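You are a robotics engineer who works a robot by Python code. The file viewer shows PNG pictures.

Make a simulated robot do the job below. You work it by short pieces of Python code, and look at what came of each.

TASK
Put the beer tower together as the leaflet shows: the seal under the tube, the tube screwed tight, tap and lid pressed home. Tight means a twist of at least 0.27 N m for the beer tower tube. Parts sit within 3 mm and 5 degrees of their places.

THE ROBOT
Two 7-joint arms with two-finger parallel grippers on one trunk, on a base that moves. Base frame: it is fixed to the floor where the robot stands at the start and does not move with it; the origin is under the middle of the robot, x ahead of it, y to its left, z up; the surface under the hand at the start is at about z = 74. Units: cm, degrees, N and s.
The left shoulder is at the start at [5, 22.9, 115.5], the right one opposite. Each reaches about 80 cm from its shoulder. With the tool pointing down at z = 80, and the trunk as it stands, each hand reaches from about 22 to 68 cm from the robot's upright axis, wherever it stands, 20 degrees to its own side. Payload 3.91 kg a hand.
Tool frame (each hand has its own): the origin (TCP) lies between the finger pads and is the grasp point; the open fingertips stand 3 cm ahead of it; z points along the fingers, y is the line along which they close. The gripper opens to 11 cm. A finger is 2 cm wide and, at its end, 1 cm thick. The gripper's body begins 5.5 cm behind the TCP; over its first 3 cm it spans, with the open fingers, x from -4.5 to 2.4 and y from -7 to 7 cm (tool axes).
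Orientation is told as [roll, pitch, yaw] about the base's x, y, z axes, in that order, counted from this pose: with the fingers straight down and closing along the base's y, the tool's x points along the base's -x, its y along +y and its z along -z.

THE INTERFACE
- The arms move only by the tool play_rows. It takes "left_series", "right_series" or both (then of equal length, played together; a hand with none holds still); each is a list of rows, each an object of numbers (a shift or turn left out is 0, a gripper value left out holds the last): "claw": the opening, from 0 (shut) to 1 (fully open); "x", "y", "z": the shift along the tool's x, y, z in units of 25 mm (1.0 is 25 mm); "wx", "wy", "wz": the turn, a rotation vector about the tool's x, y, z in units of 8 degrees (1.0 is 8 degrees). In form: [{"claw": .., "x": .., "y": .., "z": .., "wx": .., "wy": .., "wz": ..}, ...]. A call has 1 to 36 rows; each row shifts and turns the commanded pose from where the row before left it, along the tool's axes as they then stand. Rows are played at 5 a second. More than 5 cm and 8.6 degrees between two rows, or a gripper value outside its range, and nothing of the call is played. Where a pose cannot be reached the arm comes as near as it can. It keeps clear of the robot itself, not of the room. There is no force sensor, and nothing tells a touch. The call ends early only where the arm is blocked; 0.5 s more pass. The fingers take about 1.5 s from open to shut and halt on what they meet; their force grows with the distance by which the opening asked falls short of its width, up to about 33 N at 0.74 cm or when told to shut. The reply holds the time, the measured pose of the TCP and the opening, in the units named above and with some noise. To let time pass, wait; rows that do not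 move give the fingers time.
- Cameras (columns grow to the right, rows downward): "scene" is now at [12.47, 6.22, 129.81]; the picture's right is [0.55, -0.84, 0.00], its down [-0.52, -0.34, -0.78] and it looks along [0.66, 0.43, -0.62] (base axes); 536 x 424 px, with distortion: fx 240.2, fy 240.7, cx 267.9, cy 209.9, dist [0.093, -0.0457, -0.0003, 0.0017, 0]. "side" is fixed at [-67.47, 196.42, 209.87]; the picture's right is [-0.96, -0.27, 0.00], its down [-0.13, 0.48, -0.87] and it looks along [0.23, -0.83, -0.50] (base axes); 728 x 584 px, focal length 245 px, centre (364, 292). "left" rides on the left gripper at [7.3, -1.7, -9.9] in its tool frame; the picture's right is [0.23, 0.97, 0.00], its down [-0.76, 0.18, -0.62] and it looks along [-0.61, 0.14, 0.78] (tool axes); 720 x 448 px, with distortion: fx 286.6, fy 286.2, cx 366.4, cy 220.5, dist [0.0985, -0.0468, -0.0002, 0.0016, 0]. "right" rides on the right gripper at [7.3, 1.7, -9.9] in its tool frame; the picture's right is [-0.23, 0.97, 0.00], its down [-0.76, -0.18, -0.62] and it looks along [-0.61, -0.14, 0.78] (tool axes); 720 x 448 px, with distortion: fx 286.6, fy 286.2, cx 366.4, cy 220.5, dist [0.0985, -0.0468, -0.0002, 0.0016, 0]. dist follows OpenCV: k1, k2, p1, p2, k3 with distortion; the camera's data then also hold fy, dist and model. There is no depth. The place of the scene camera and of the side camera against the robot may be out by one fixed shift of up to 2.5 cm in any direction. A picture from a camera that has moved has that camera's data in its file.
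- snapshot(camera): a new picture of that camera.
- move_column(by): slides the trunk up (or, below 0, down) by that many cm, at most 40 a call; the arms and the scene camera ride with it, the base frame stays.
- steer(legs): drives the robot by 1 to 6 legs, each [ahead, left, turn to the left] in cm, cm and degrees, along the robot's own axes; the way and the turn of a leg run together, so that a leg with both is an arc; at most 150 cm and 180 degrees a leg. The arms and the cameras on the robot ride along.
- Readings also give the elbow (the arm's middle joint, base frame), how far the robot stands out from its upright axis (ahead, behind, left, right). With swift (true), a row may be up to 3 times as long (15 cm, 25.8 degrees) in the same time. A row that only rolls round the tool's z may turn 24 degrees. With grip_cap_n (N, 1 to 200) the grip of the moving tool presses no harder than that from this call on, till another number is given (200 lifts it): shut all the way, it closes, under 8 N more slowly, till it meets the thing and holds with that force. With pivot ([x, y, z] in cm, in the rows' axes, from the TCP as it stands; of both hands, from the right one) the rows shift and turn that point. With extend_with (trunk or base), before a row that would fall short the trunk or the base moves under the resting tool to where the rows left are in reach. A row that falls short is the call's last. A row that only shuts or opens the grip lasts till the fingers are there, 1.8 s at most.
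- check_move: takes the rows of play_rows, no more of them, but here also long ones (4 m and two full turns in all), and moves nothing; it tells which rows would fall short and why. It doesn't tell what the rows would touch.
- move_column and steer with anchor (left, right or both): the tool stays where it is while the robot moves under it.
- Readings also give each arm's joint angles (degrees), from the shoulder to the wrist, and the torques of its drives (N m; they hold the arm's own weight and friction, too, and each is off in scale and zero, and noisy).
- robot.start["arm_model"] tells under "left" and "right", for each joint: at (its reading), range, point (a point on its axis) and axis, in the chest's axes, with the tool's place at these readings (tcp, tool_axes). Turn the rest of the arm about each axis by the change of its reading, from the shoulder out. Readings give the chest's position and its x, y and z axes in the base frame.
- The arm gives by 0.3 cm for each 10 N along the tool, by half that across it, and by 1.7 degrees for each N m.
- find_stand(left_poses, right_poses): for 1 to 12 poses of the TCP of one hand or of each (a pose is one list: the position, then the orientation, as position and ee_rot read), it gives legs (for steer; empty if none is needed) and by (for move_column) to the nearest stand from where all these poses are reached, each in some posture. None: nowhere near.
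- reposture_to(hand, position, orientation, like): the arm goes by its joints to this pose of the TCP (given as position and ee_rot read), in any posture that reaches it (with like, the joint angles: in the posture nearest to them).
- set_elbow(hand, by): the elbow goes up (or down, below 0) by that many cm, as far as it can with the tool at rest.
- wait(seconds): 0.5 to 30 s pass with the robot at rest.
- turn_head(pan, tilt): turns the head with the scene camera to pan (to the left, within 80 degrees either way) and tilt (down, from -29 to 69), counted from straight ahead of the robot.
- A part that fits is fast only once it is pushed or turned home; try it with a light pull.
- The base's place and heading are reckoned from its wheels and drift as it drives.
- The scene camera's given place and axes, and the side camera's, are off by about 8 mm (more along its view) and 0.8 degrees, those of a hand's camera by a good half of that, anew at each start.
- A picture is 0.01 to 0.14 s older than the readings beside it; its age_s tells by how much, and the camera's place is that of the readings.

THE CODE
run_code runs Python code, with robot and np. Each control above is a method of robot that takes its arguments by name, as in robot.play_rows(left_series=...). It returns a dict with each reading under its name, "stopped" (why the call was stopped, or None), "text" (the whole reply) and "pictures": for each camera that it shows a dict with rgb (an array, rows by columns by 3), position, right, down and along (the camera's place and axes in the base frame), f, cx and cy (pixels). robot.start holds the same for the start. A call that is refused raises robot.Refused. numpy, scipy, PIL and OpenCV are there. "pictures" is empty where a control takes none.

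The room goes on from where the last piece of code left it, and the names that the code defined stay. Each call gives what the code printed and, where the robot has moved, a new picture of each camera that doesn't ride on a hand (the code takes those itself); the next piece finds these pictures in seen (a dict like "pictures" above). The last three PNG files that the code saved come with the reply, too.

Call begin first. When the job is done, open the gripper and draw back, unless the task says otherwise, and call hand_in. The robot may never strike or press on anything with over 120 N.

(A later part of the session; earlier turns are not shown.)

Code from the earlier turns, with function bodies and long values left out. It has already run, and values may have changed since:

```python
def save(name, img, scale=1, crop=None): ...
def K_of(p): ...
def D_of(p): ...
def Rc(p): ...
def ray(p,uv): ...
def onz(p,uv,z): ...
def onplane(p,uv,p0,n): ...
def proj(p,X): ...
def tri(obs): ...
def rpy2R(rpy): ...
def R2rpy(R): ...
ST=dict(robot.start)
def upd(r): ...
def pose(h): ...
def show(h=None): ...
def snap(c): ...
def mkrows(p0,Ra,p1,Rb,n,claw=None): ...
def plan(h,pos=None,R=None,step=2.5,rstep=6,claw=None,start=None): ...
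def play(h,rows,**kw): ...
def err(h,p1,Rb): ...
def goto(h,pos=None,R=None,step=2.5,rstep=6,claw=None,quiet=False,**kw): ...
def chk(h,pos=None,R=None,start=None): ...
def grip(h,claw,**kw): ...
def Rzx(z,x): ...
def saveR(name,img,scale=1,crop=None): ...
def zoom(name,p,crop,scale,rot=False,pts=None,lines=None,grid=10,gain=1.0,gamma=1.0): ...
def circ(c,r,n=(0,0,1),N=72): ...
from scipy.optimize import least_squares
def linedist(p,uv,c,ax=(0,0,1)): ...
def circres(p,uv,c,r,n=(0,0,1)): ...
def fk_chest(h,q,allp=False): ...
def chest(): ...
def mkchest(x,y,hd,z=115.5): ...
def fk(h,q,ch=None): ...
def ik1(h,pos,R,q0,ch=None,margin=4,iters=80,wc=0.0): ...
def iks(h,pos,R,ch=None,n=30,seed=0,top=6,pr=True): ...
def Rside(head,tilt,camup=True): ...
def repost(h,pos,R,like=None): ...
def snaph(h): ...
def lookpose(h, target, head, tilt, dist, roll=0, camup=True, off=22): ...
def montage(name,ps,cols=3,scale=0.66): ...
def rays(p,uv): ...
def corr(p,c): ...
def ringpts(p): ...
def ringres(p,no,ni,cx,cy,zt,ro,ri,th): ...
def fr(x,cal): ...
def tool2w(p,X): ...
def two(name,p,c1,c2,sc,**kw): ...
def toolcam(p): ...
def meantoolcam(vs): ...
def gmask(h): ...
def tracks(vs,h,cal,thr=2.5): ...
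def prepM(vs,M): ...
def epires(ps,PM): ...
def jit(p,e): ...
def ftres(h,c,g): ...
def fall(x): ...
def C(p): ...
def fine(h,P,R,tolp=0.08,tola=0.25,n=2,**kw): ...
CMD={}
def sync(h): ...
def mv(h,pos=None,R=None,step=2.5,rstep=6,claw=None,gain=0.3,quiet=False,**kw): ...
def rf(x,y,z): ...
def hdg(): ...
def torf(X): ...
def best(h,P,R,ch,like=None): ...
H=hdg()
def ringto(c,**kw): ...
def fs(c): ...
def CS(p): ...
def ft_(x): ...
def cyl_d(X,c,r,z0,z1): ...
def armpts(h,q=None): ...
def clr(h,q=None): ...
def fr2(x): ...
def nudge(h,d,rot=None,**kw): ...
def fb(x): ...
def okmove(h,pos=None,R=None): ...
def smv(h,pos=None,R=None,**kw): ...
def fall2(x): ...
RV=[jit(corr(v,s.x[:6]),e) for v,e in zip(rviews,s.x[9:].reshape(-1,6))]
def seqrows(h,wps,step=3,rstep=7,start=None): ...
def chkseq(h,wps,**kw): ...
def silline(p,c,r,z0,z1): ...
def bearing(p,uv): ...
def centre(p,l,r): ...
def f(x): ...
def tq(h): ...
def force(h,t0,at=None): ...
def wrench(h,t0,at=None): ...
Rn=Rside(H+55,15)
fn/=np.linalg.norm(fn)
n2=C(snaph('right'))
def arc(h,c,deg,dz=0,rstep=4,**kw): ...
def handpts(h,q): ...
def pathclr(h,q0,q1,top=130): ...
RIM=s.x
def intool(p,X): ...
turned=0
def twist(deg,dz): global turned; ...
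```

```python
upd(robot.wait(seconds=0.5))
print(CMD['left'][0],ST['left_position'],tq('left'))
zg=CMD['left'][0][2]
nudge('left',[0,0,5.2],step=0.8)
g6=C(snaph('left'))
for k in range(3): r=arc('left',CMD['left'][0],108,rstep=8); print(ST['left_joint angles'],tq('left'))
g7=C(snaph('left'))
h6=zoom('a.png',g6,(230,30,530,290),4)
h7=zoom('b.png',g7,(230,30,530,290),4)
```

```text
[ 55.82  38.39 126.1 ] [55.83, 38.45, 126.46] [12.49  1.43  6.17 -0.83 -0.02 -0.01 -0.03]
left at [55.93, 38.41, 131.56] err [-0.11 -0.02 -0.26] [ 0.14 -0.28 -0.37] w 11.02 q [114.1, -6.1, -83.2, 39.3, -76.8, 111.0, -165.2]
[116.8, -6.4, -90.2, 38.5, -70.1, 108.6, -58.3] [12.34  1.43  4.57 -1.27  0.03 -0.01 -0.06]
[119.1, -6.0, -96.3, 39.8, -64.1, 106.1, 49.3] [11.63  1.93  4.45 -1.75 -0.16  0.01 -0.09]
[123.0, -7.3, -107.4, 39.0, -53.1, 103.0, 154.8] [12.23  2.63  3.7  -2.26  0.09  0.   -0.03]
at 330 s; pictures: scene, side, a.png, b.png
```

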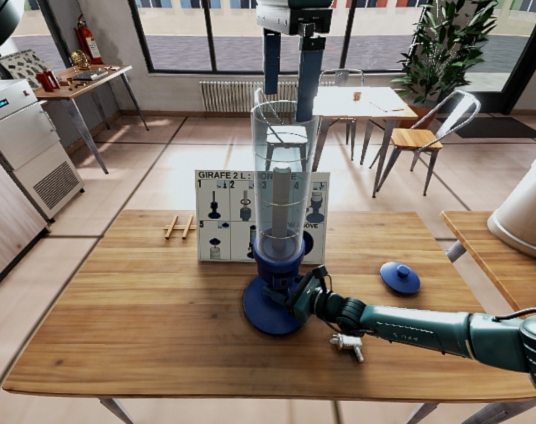

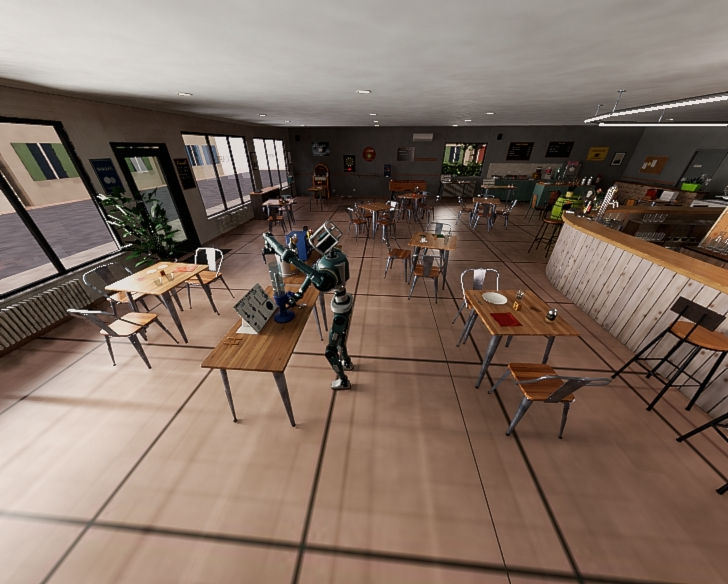

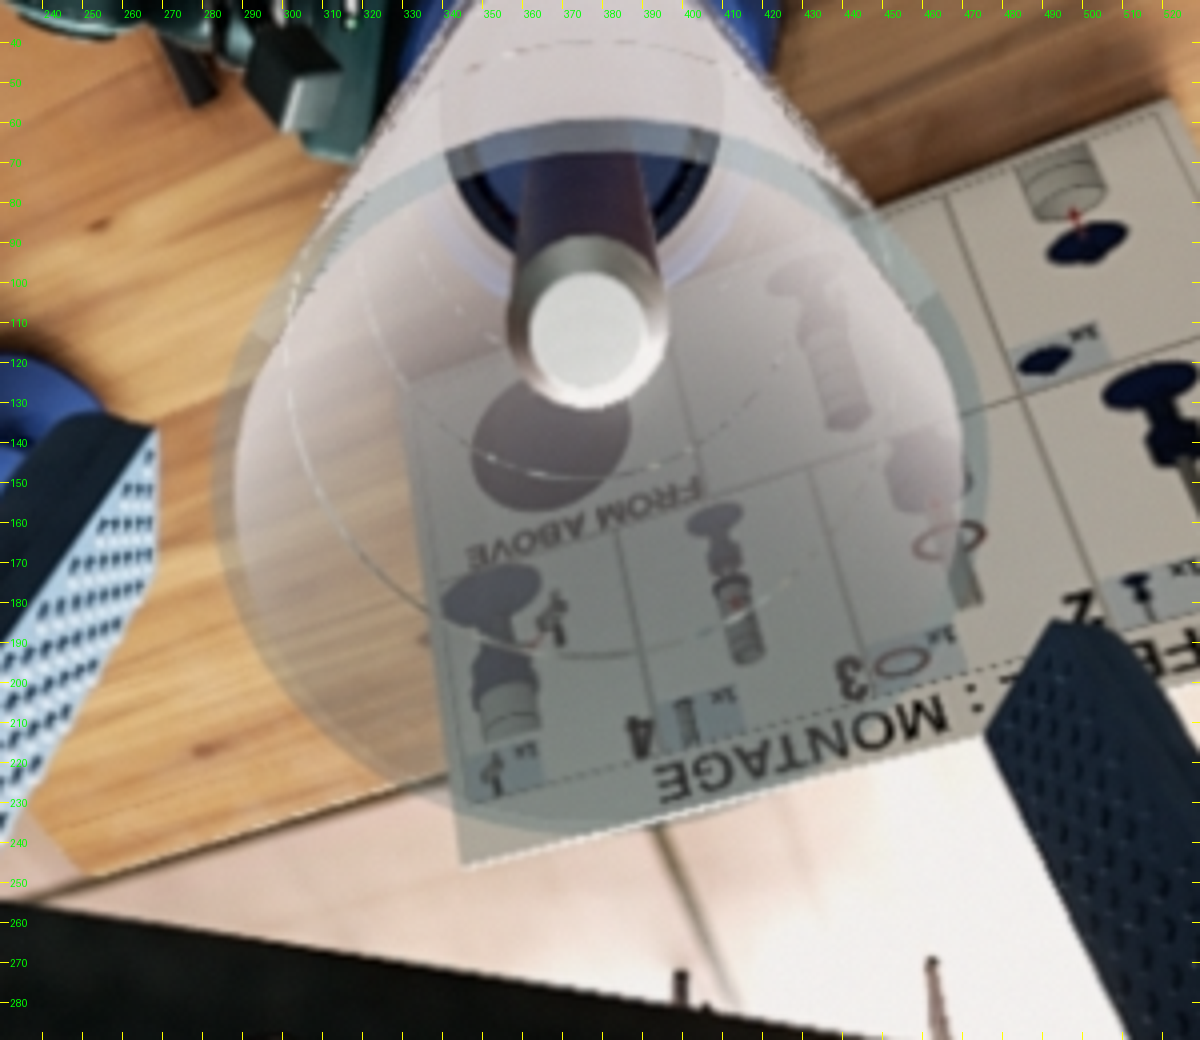

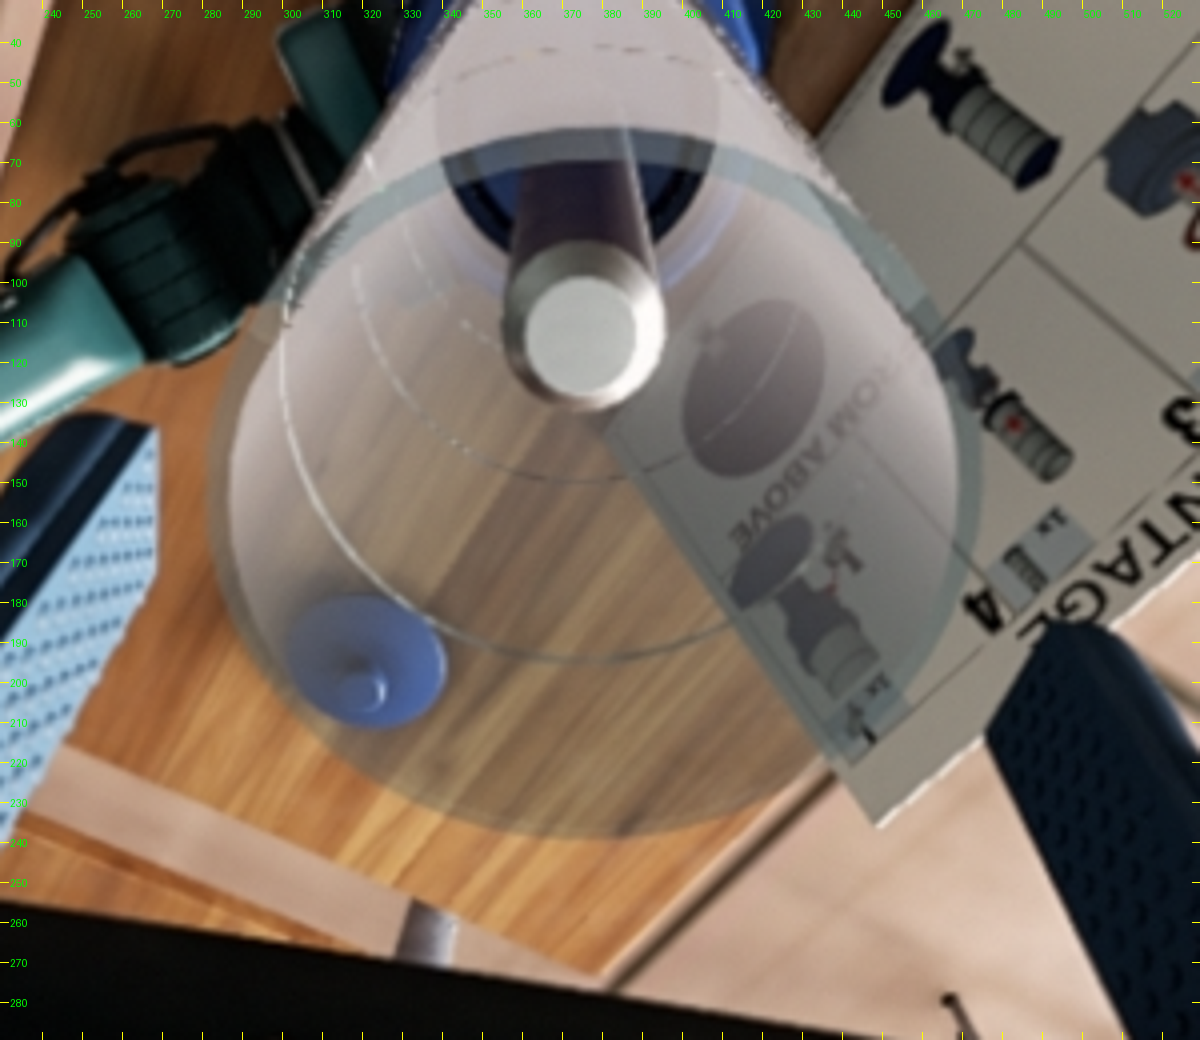

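```python
rim=[(g7,h7(*q)) for q in[(600,127),(450,155),(350,210),(255,305),(207,460),(218,580),(300,720),(440,810),(580,838),(720,818),(905,690),(968,560),(981,460),(930,300),(820,183),(712,142)]]
s=least_squares(lambda x:[circres(p,uv,x[:3],4.97) for p,uv in rim],RIM); o=intool(g7,s.x); print(s.x,np.abs(s.fun).max(),o)
nudge('left',CMD['left'][1]@np.array([o[0],o[1]-0.1,0]))
nudge('left',[0,0,-(o[2]+1.3)],step=0.6)
e0=err('left',*CMD['left']); print('free err',e0,tq('left'))
grip('left',0,grip_cap_n=25); upd(robot.wait(seconds=0.7)); print(tq('left'),err('left',*CMD['left']))
for i in range(40):
    r=twist(8,-0.011)
    if r is None or r['stopped'] or abs(tq('left')[6])>0.26: break
```

```text
[ 55.67  38.17 127.39] 1.1707810350995616 [-0.13 -0.15  4.19]
left at [55.71, 38.25, 131.66] err [-0.04 -0.1  -0.36] [-0.1  -0.23 -0.27] w 11.02 q [123.1, -7.3, -107.3, 39.1, -53.1, 103.1, 154.8]
left at [55.71, 38.21, 126.11] err [-0.04 -0.06 -0.3 ] [-0.05 -0.31 -0.17] w 11.02 q [119.9, -3.2, -108.6, 50.7, -54.6, 95.0, 159.6]
free err (array([-0.04, -0.06, -0.3 ]), array([-0.05, -0.31, -0.17])) [11.59  1.51  5.24 -2.28 -0.08 -0.03  0.01]
left grip 9.75
[11.9   2.89  4.56 -2.2  -0.45  0.26 -0.03] (array([-0.08, -0.07, -0.05]), array([-0.1 , -0.23, -0.17]))
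338 z 125.85 e [-0.07 -0.06 -0.05] [-0.04 -0.17 -0.27] tq [-0.88, 0.11, -0.12] q7 152.0 w 9.75 Rrot 0.5 None
346 z 125.84 e [-0.04 -0.05 -0.05] [-0.19 -0.1  -0.07] tq [-0.81, 0.16, -0.12] q7 144.2 w 9.75 Rrot 0.5 None
354 z 125.84 e [-0.03 -0.11 -0.06] [-0.08 -0.25 -0.17] tq [-0.79, -0.08, -0.08] q7 136.6 w 9.75 Rrot 0.5 None
362 z 126.04 e [ 0.11 -0.12 -0.27] [-0.11 -0.14 -0.07] tq [-0.68, 0.05, -0.12] q7 128.8 w 9.75 Rrot 0.5 None
370 z 126.03 e [ 0.13 -0.13 -0.27] [-0.13 -0.12 -0.37] tq [-0.84, 0.02, -0.15] q7 121.4 w 9.75 Rrot 0.5 None
378 z 126.05 e [ 0.  -0.  -0.3] [-0.24 -0.08 -0.17] tq [-1.04, -0.29, -0.14] q7 113.4 w 9.75 Rrot 0.31 None
386 z 126.05 e [ 0.01 -0.03 -0.32] [-0.16 -0.08 -0.37] tq [-1.13, -0.22, -0.1] q7 105.9 w 9.75 Rrot 0.31 None
394 z 126.05 e [ 0.   -0.03 -0.33] [-0.15  0.16 -0.27] tq [-0.89, -0.33, -0.12] q7 98.2 w 9.75 Rrot 0.31 None
402 z 126.06 e [-0.03 -0.08 -0.35] [-0.24 -0.11 -0.27] tq [-1.05, -0.41, -0.11] q7 90.2 w 9.75 Rrot 0.51 None
410 z 126.04 e [ 0.01 -0.07 -0.34] [-0.04 -0.02 -0.27] tq [-1.1, -0.41, -0.06] q7 82.5 w 9.75 Rrot 0.41 None
418 z 126.02 e [ 0.16 -0.04 -0.33] [-0.23  0.1  -0.17] tq [-0.85, -0.46, -0.12] q7 74.6 w 9.75 Rrot 0.42 None
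426 z 126.01 e [ 0.18 -0.06 -0.33] [ 0.01  0.13 -0.27] tq [-0.83, -0.46, -0.14] q7 66.9 w 9.75 Rrot 0.51 None
434 z 126.0 e [ 0.16 -0.07 -0.33] [-0.04 -0.   -0.17] tq [-0.79, -0.71, -0.12] q7 58.8 w 9.75 Rrot 0.52 None
442 z 125.99 e [ 0.21 -0.06 -0.33] [-0.16  0.08 -0.27] tq [-1.04, -0.7, -0.15] q7 50.8 w 9.75 Rrot 0.42 None
450 z 125.8 e [ 0.28 -0.14 -0.15] [ 0.06  0.11 -0.37] tq [-0.87, -0.65, -0.15] q7 43.2 w 9.75 Rrot 0.51 None
458 z 125.8 e [ 0.24 -0.15 -0.16] [-0.13  0.12 -0.57] tq [-0.9, -0.58, -0.14] q7 35.2 w 9.75 Rrot 0.42 None
466 z 125.79 e [ 0.24 -0.15 -0.17] [-0.16 -0.05 -0.67] tq [-0.54, -0.77, -0.14] q7 27.4 w 9.75 Rrot 0.52 None
474 z 126.01 e [ 0.15 -0.24 -0.4 ] [ 0.    0.12 -0.57] tq [-0.59, -0.65, -0.08] q7 19.6 w 9.75 Rrot 0.51 None
482 z 125.84 e [ 0.09 -0.23 -0.24] [-0.08 -0.06 -0.47] tq [-0.66, -0.75, -0.1] q7 11.5 w 9.75 Rrot 0.62 None
490 z 125.83 e [ 0.07 -0.28 -0.24] [-0.09 -0.05 -0.47] tq [-0.69, -0.7, -0.13] q7 3.6 w 9.75 Rrot 0.52 None
498 z 125.81 e [ 0.09 -0.27 -0.23] [-0.02  0.18 -0.47] tq [-0.34, -0.82, -0.12] q7 -4.1 w 9.75 Rrot 0.42 None
506 z 125.88 e [ 0.1  -0.39 -0.31] [ 0.09  0.24 -0.27] tq [-0.58, -0.68, -0.11] q7 -12.3 w 9.75 Rrot 0.41 None
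514 z 125.86 e [ 0.1  -0.41 -0.3 ] [ 0.08  0.09 -0.27] tq [-0.5, -0.65, -0.09] q7 -20.1 w 9.75 Rrot 0.61 None
522 z 125.96 e [ 0.11 -0.36 -0.41] [ 0.28  0.14 -0.27] tq [-0.38, -0.78, -0.13] q7 -27.8 w 9.75 Rrot 0.6 None
530 z 125.95 e [ 0.08 -0.37 -0.41] [ 0.29  0.11 -0.67] tq [-0.09, -0.64, -0.12] q7 -35.5 w 9.75 Rrot 0.6 None
538 z 125.95 e [ 0.06 -0.36 -0.42] [ 0.21  0.06 -0.47] tq [0.25, -0.76, -0.13] q7 -43.6 w 9.75 Rrot 0.5 None
546 z 125.75 e [ 0.07 -0.45 -0.24] [ 0.22  0.13 -0.27] tq [0.08, -0.73, -0.07] q7 -51.9 w 9.75 Rrot 0.5 None
554 z 125.74 e [ 0.07 -0.48 -0.24] [ 0.31 -0.02 -0.37] tq [0.08, -0.65, -0.09] q7 -59.7 w 9.75 Rrot 0.3 None
562 z 125.73 e [ 0.05 -0.47 -0.24] [ 0.18 -0.13 -0.57] tq [0.17, -0.73, -0.06] q7 -67.5 w 9.75 Rrot 0.29 None
570 z 125.72 e [ 0.03 -0.46 -0.24] [ 0.16 -0.15 -0.67] tq [0.57, -0.41, -0.1] q7 -75.4 w 9.75 Rrot 0.3 None
578 z 125.74 e [ 0.03 -0.48 -0.27] [ 0.19 -0.09 -0.57] tq [0.59, -0.54, -0.05] q7 -83.4 w 9.75 Rrot 0.3 None
586 z 125.73 e [ 0.01 -0.46 -0.27] [ 0.11 -0.19 -0.27] tq [0.52, -0.48, -0.03] q7 -91.7 w 9.75 Rrot 0.3 None
594 z 125.72 e [-0.01 -0.44 -0.27] [ 0.16 -0.14 -0.57] tq [0.54, -0.13, -0.15] q7 -99.5 w 9.75 Rrot 0.3 None
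602 z 125.7 e [-0.09 -0.36 -0.26] [ 0.14 -0.16 -0.27] tq [0.48, -0.22, -0.1] q7 -107.6 w 9.75 Rrot 0.3 None
610 z 125.69 e [-0.1  -0.33 -0.26] [ 0.12 -0.18 -0.37] tq [0.3, -0.15, -0.11] q7 -115.6 w 9.75 Rrot 0.3 None
618 z 125.68 e [-0.11 -0.31 -0.26] [ 0.09 -0.19 -0.37] tq [0.3, 0.22, -0.09] q7 -123.6 w 9.75 Rrot 0.3 None
626 z 125.76 e [-0.21 -0.22 -0.36] [ 0.17 -0.29 -0.27] tq [0.32, 0.16, -0.1] q7 -131.7 w 9.75 Rrot 0.2 None
634 z 125.76 e [-0.21 -0.19 -0.37] [ 0.04 -0.11 -0.47] tq [0.23, 0.16, -0.16] q7 -139.4 w 9.75 Rrot 0.2 None
642 z 125.77 e [-0.16 -0.28 -0.39] [ 0.   -0.21 -0.67] tq [0.31, 0.22, -0.18] q7 -147.2 w 9.75 Rrot 0.2 None
650 z 125.76 e [-0.15 -0.27 -0.39] [-0.03 -0.21 -0.47] tq [0.01, 0.51, -0.11] q7 -155.3 w 9.75 Rrot 0.3 None
at 365 s; pictures: scene, side
```

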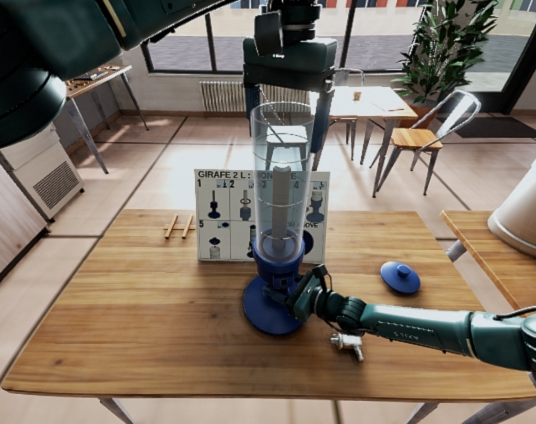

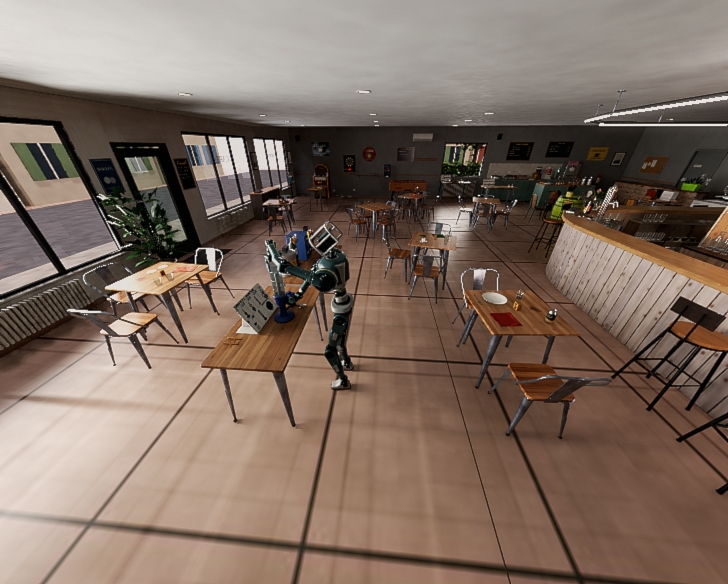

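```python
grip('left',1.0); upd(robot.wait(seconds=0.5))
nudge('left',[0,0.2,0],quiet=True)
nudge('left',[0,0,5.2],step=0.8)
for k in range(2): r=arc('left',CMD['left'][0],100,rstep=8)
g8=C(snaph('left'))
h8=zoom('a.png',g8,(230,30,530,290),4)
print(CMD['left'][0],ST['left_joint angles'])
```

```text
left grip 11.01
left at [55.59, 38.31, 130.35] err [0.08 0.04 0.22] [ 0.04 -0.34 -0.37] w 11.01 q [112.8, -5.1, -82.2, 42.3, -77.9, 110.5, -159.5]
[ 55.67  38.35 130.57] [117.1, -4.7, -93.5, 42.8, -67.2, 105.8, 39.2]
at 375 s; pictures: scene, side, a.png
```

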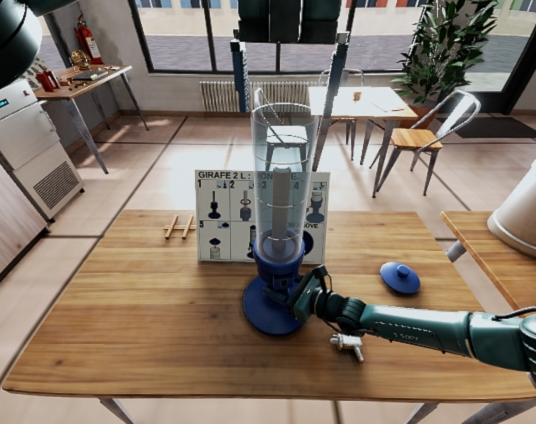

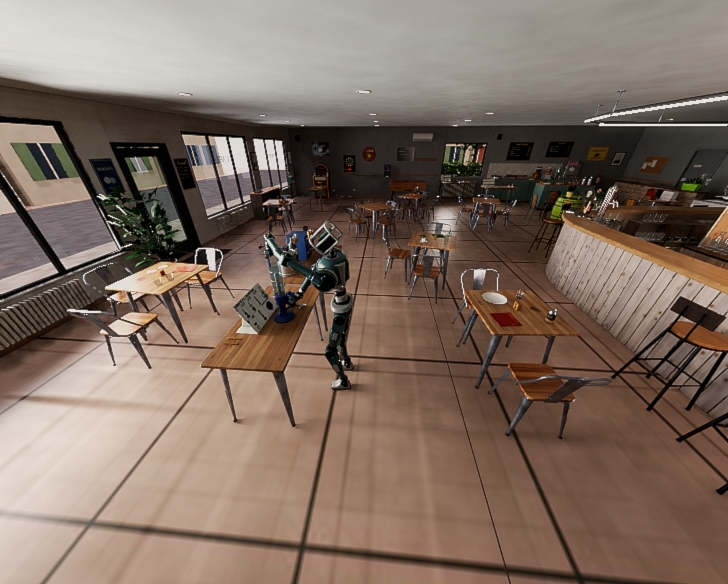

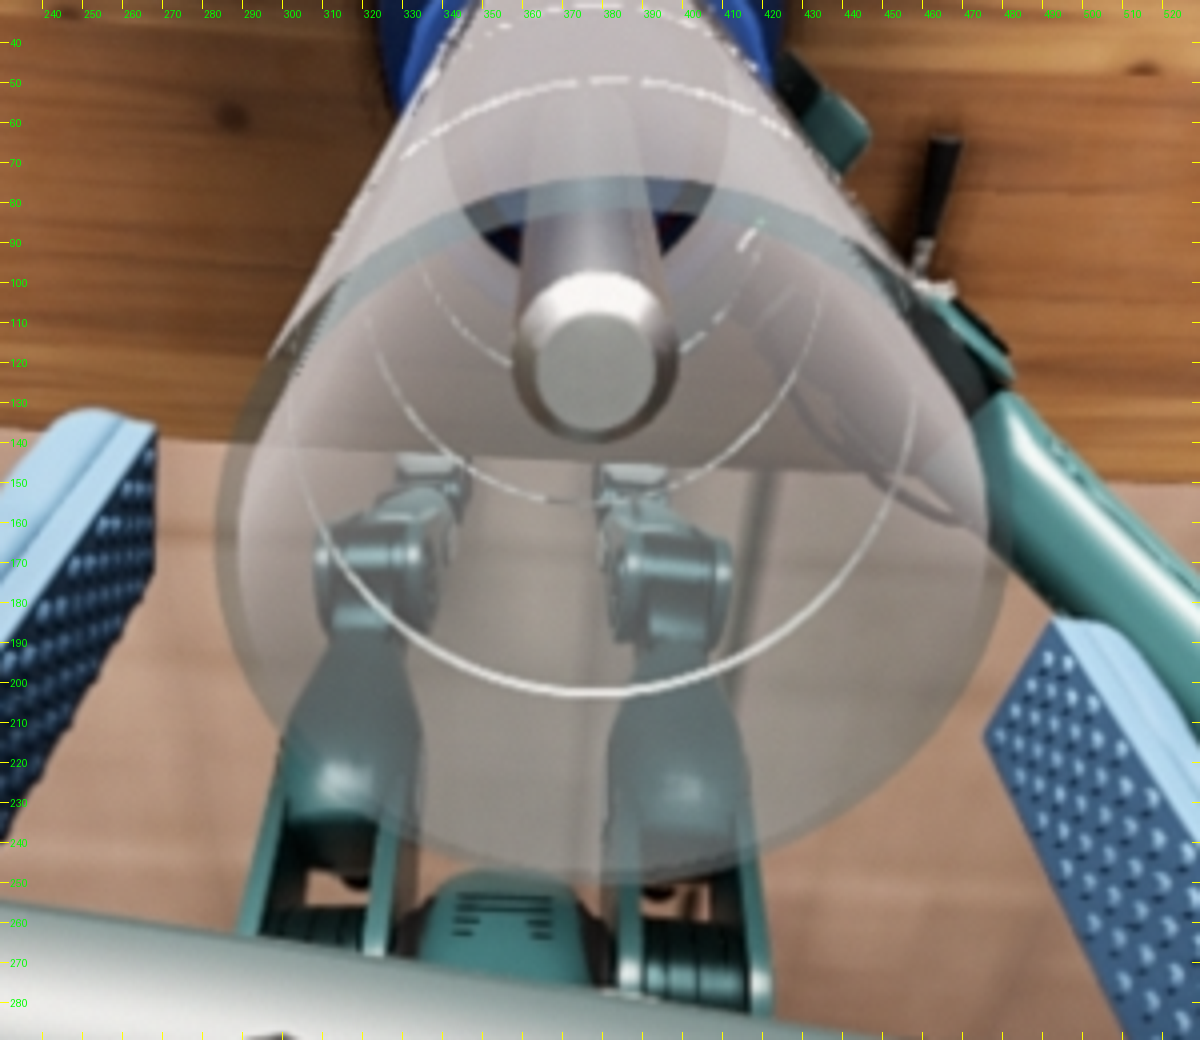

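```python
rim=[(g8,h8(*q)) for q in[(620,176),(465,203),(360,260),(265,360),(218,500),(228,630),(282,730),(420,850),(590,885),(760,855),(900,770),(985,660),(1008,560),(860,245),(720,186)]]
s=least_squares(lambda x:[circres(g8,uv,x[:3],4.97) for p,uv in rim],RIM); o=intool(g8,s.x); print(s.x,np.abs(s.fun).max(),o)
print('rod top',onz(g8,h8(594,372),118.5))
sync('left')
nudge('left',CMD['left'][1]@np.array([o[0]+0.15,o[1],0]))
nudge('left',[0,0,-(o[2]+1.3)],step=0.6)
e0=err('left',*CMD['left']); print('free err',e0,tq('left'))
grip('left',0,grip_cap_n=25); upd(robot.wait(seconds=0.7)); print(tq('left'),err('left',*CMD['left']))
for i in range(24):
    r=twist(8,-0.008)
    if r is None or r['stopped'] or abs(tq('left')[6])>0.26: break
```

```text
[ 55.41  38.31 127.13] 1.1671326900245735 [-0.35  0.14  3.4 ]
rod top [ 55.36  38.28 118.5 ]
left at [55.58, 38.32, 130.46] err [-0.04  0.07  0.01] [0.1 0.  0.2] w 11.01 q [117.2, -4.4, -93.3, 43.8, -67.0, 105.7, 39.7]
left at [55.6, 38.33, 125.84] err [-0.06  0.06 -0.07] [0.  0.  0.2] w 11.01 q [114.2, -0.9, -96.6, 52.9, -66.6, 99.2, 43.4]
free err (array([-0.06,  0.06, -0.07]), array([0. , 0. , 0.2])) [12.01  1.73  5.92 -1.35 -0.06 -0.07 -0.01]
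left grip 9.97
[11.9   0.42  6.33 -1.26  0.7   0.34 -0.13] (array([-0.07,  0.07, -0.1 ]), array([-0. , -0. ,  0.1]))
658 z 125.86 e [-0.07  0.07 -0.1 ] [ 0.  -0.   0.4] tq [0.43, 0.05, -0.14] q7 35.5 w 9.97 Rrot 0.2 None
666 z 125.85 e [-0.07  0.07 -0.1 ] [ 0.07 -0.12  0.1 ] tq [0.36, 0.21, -0.17] q7 27.9 w 9.97 Rrot 0.3 None
674 z 125.84 e [-0.07  0.07 -0.1 ] [-0.13 -0.06  0.2 ] tq [0.4, 0.07, -0.12] q7 19.9 w 9.97 Rrot 0.2 None
682 z 125.84 e [-0.11  0.08 -0.11] [-0.09  0.05 -0.2 ] tq [0.26, -0.38, -0.2] q7 12.3 w 9.97 Rrot 0.3 None
690 z 125.83 e [-0.11  0.09 -0.1 ] [ 0.04  0.22 -1.2 ] tq [0.4, 0.05, -0.85] q7 5.6 w 9.97 Rrot 0.6 None
at 383 s; pictures: scene, side
```

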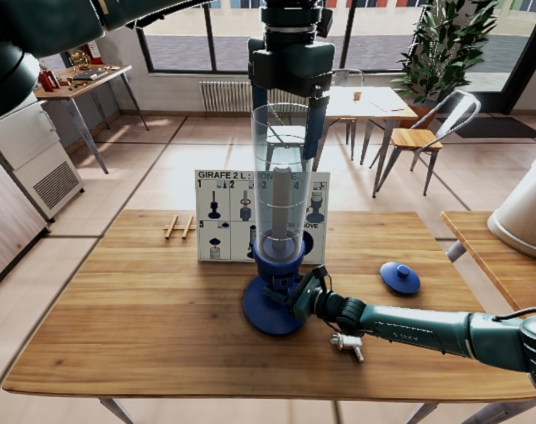

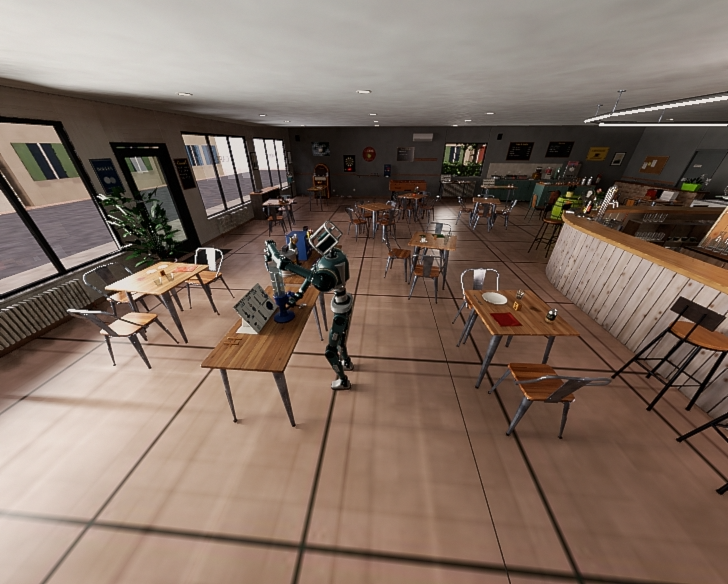

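```python
for i in range(3):
    upd(robot.wait(seconds=0.5)); print(tq('left'),err('left',*CMD['left']),ST['left_joint angles'][6])
k1=C(snaph('right'))
r=twist(0.4,0)
r=twist(-1.3,0)
grip('left',1.0); upd(robot.wait(seconds=0.5)); print(tq('left'))
nudge('left',[0,0,6],step=0.8)
k2=C(snaph('right')); montage('m.png',[n2,k1,k2],cols=2,scale=1)
```

```text
[11.95  0.44  6.69 -0.31  0.6   0.13 -0.76] (array([-0.11,  0.09, -0.1 ]), array([ 0.12,  0.16, -1.1 ])) 5.5
[12.06  0.09  6.3  -0.49  0.65  0.25 -0.71] (array([-0.1,  0.1, -0.1]), array([ 0.18,  0.24, -1.  ])) 5.4
[11.99  0.47  6.71 -0.4   0.62  0.2  -0.66] (array([-0.1,  0.1, -0.1]), array([ 0.18,  0.24, -1.  ])) 5.3
690.4 z 125.83 e [-0.1  0.1 -0.1] [ 0.26  0.18 -1.1 ] tq [0.78, 0.24, -0.91] q7 5.1 w 9.97 Rrot 0.6 None
689.1 z 125.83 e [-0.1  0.1 -0.1] [0.26 0.18 0.2 ] tq [0.82, 0.18, -0.13] q7 5.0 w 9.97 Rrot 0.6 None
left grip 10.99
[12.23  1.46  6.13 -1.24 -0.07 -0.03 -0.05]
left at [55.54, 38.27, 131.66] err [0.   0.12 0.07] [ 0.22 -0.04  0.3 ] w 10.99 q [117.5, -5.4, -91.1, 41.2, -68.6, 107.7, -0.3]
at 388 s; pictures: scene, side, m.png
```

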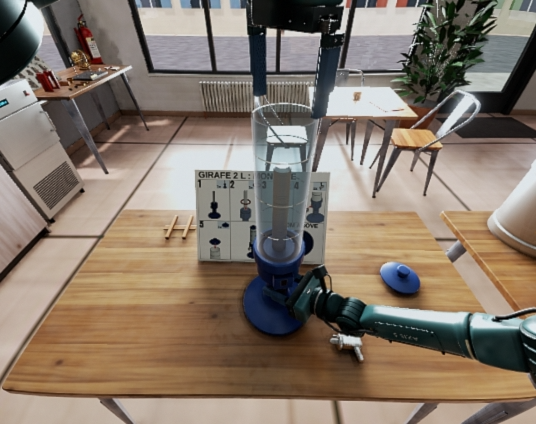

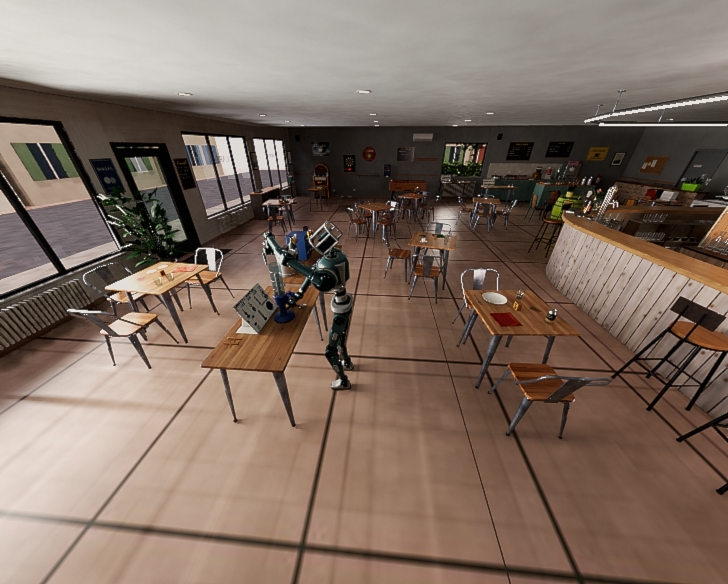

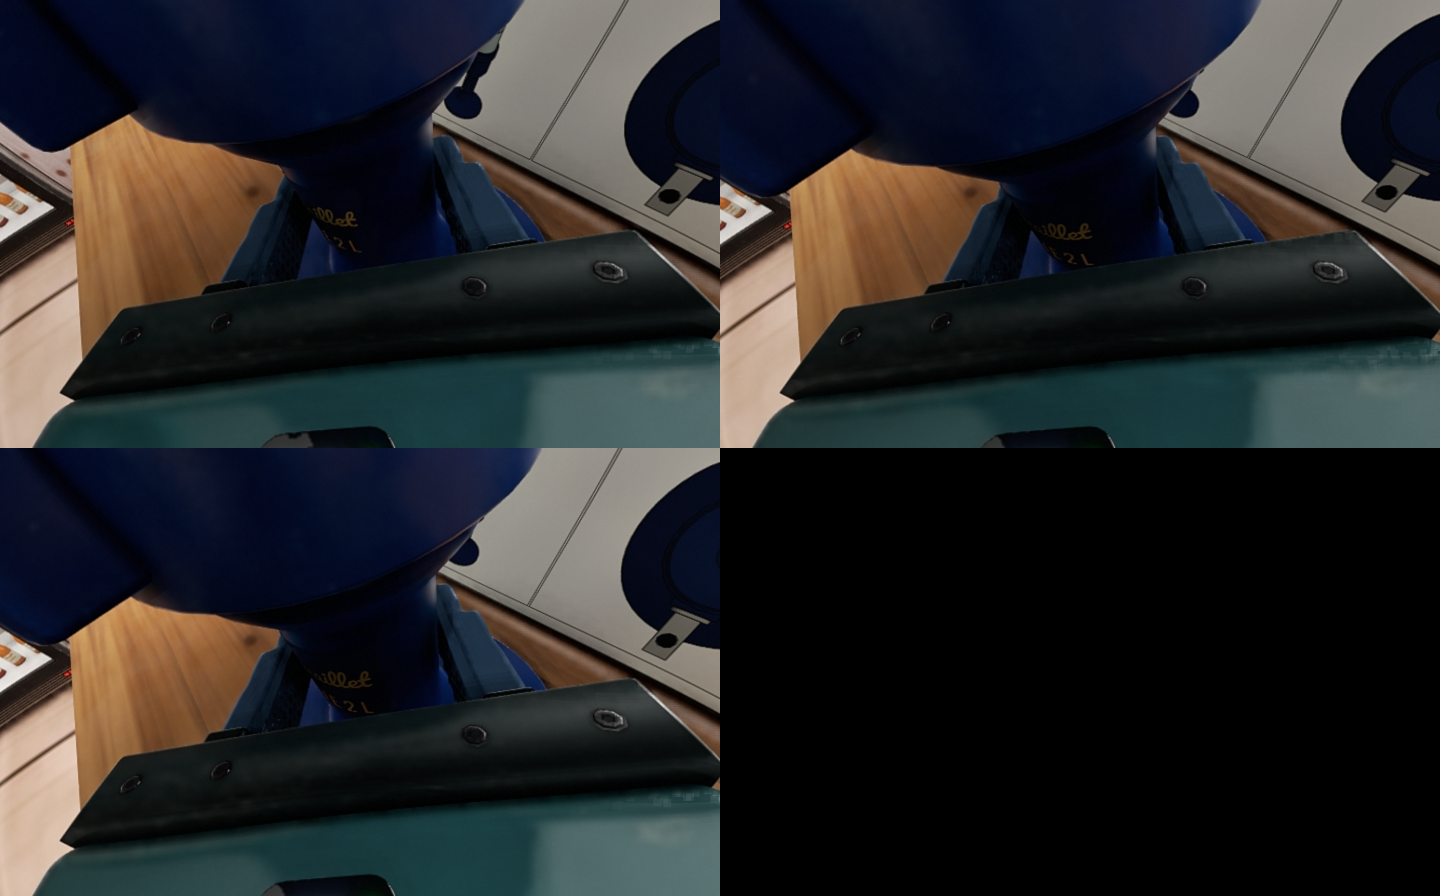

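```python
grip('right',1.0); upd(robot.wait(seconds=0.5)); sync('right')
mv('right',CMD['right'][0]-10*fn+[0,0,1],Rn,step=1)
mv('right',CMD['right'][0]-4*fn+[0,0,7],Rn)
Bc=np.array([55.4,38.3,0])
P,R=lookpose('right',[Bc[0],Bc[1],95],H+45,-15,27,0,camup=True); smv('right',P,R)
s1=C(snaph('right')); y1=zoom('a.png',s1,(270,10,460,230),5,gamma=0.6)
P,R=lookpose('right',[Bc[0],Bc[1],93.5],H+8,-18,28,0,camup=True); print(torf(P)); smv('right',P,R)
s2=C(snaph('right')); y2=zoom('b.png',s2,(270,10,460,230),5,gamma=0.6)
```

```text
right grip 11.01
right at [51.32, 28.26, 84.54] err [ 0.11 -0.19 -0.01] [-0.    0.    0.18] w 11.01 q [49.3, 44.2, -105.7, 83.9, -117.3, -28.7, -4.4]
right at [49.95, 24.42, 91.58] err [-0.05 -0.   -0.05] [-0.07  0.09  0.37] w 11.01 q [53.8, 58.3, -104.3, 101.5, -116.5, -22.8, -6.1]
right at [47.96, 24.96, 93.81] err [-0.03  0.04 -0.02] [0.07 0.11 0.3 ] w 11.01 q [36.8, 50.3, -96.5, 93.5, -115.2, -57.9, -16.7]
[35.99 -5.53 91.56]
right at [40.62, 31.86, 91.62] err [-0.01 -0.1  -0.06] [ 0.31 -0.31 -0.09] w 11.01 q [13.8, 25.5, -84.5, 91.6, -96.7, -79.1, -63.2]
at 397 s; pictures: scene, side, a.png, b.png
```

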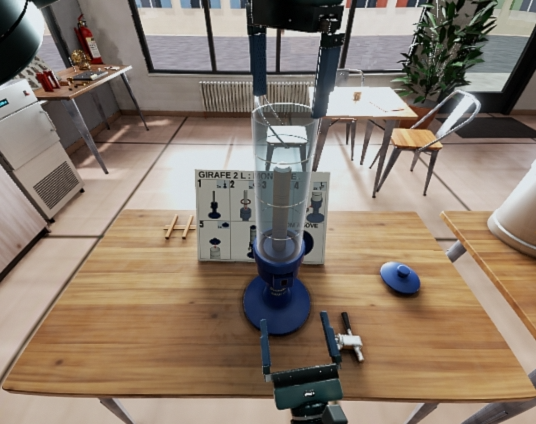

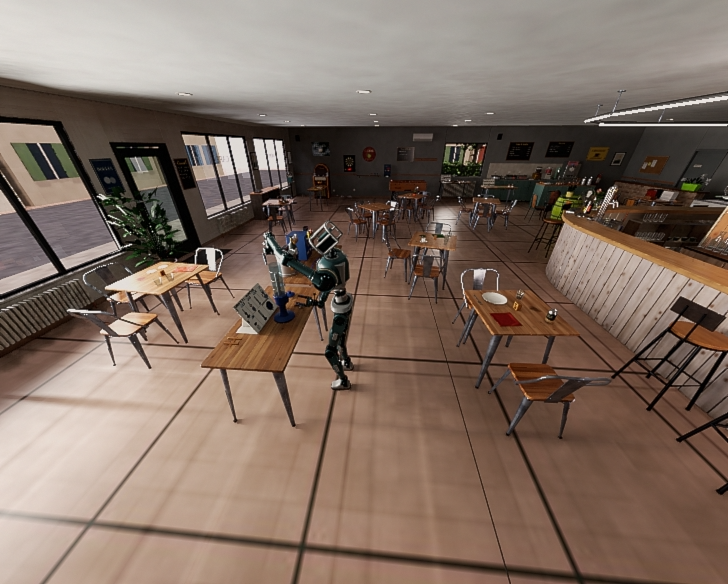

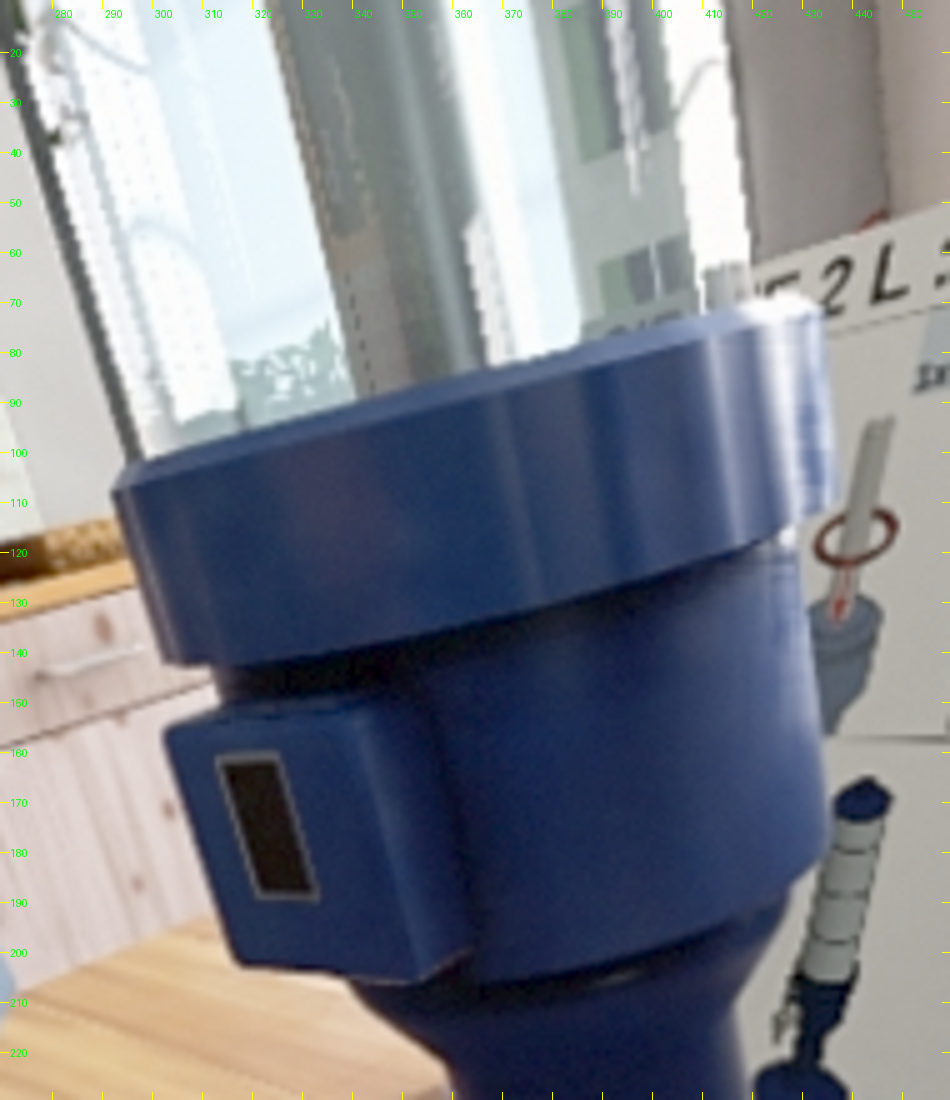

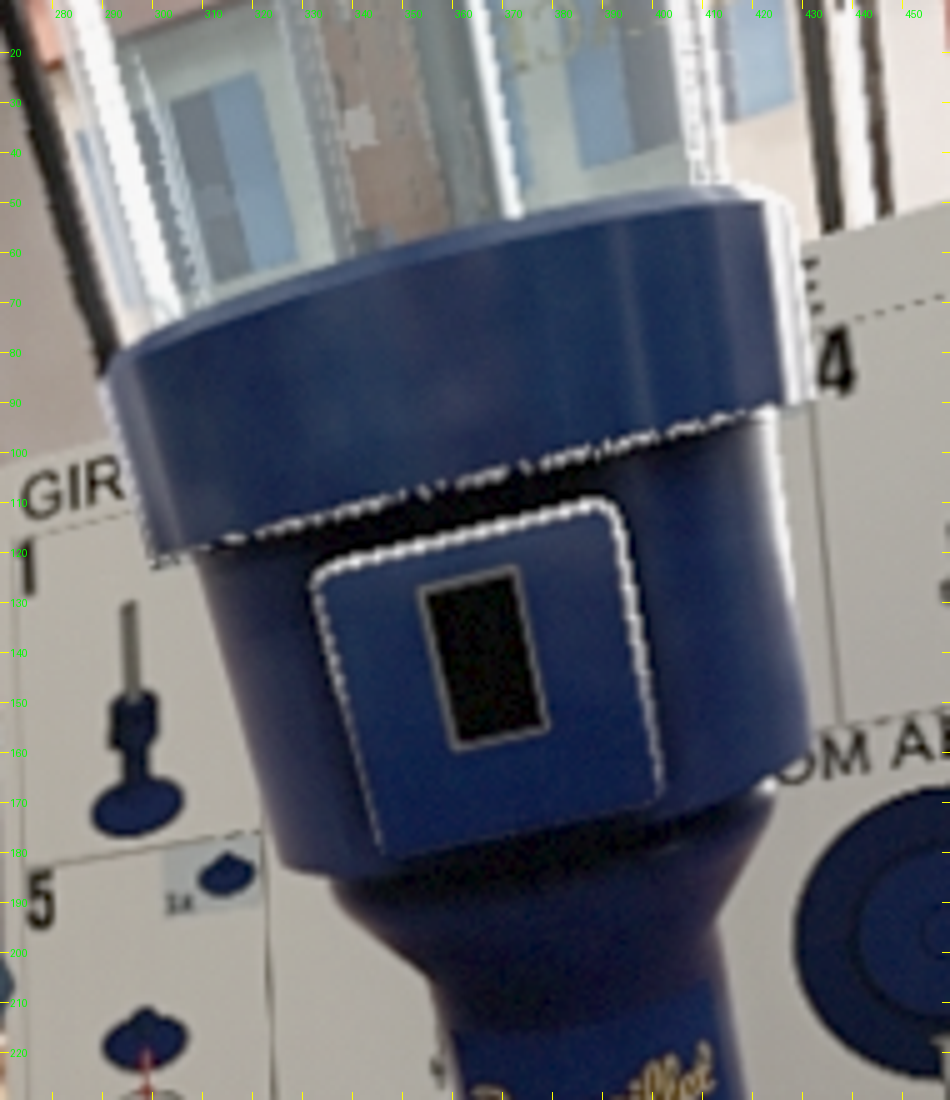

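```python
SO={}
for n,a,b in [('TL',(217,759),(417,587)),('TR',(281,752),(516,566)),('BR',(319,898),(549,731)),('BL',(256,896),(455,751)),('bossTL',(163,735),(311,577)),('bossTR',(350,705),(610,505)),('bossBR',(420,980),(660,797)),('bossBL',(236,963),(385,857))]:
    SO[n],e=tri([(s1,y1(*a)),(s2,y2(*b))]); print(n,SO[n],np.round(e,2))
hs=[(s1,y1(218,690)),(s1,y1(805,620)),(s1,y1(826,830)),(s2,y2(205,590)),(s2,y2(275,840)),(s2,y2(795,600)),(s2,y2(810,730))]
s=least_squares(lambda x:[(abs(linedist(p,uv,[x[0],x[1],0]))-x[2])*12 for p,uv in hs],[55.4,38.3,5.15]); print(s.x,s.fun)
sc_=np.mean([SO[k] for k in('TL','TR','BR','BL')],0); d=s.x[:2]-sc_[:2]; print(sc_,np.linalg.norm(d),np.degrees(np.arctan2(d[1],d[0])))
m5=zoom('a.png',RV[5],(320,65,440,195),8)
m6=zoom('b.png',RV[6],(305,70,425,180),8)
m7=zoom('c.png',RV[7],(305,70,435,195),8)
```

```text
TL [49.27 36.53 94.41] [0.05 0.05]
TR [49.88 35.26 94.41] [0.02 0.02]
BR [49.82 35.23 92.13] [0. 0.]
BL [49.22 36.5  92.14] [0. 0.]
bossTL [48.93 37.98 94.81] [0.09 0.09]
bossTR [50.66 34.04 94.92] [0.01 0.01]
bossBR [50.62 34.02 90.75] [0.03 0.03]
bossBL [48.94 37.95 90.76] [0.01 0.01]
[55.44 38.28  5.12] [-0.16  0.43 -0.57  0.07  0.07  0.26 -0.09]
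[49.55 35.88 93.27] 6.364739388839905 22.2163336978676
at 397 s; pictures: a.png, b.png, c.png
```

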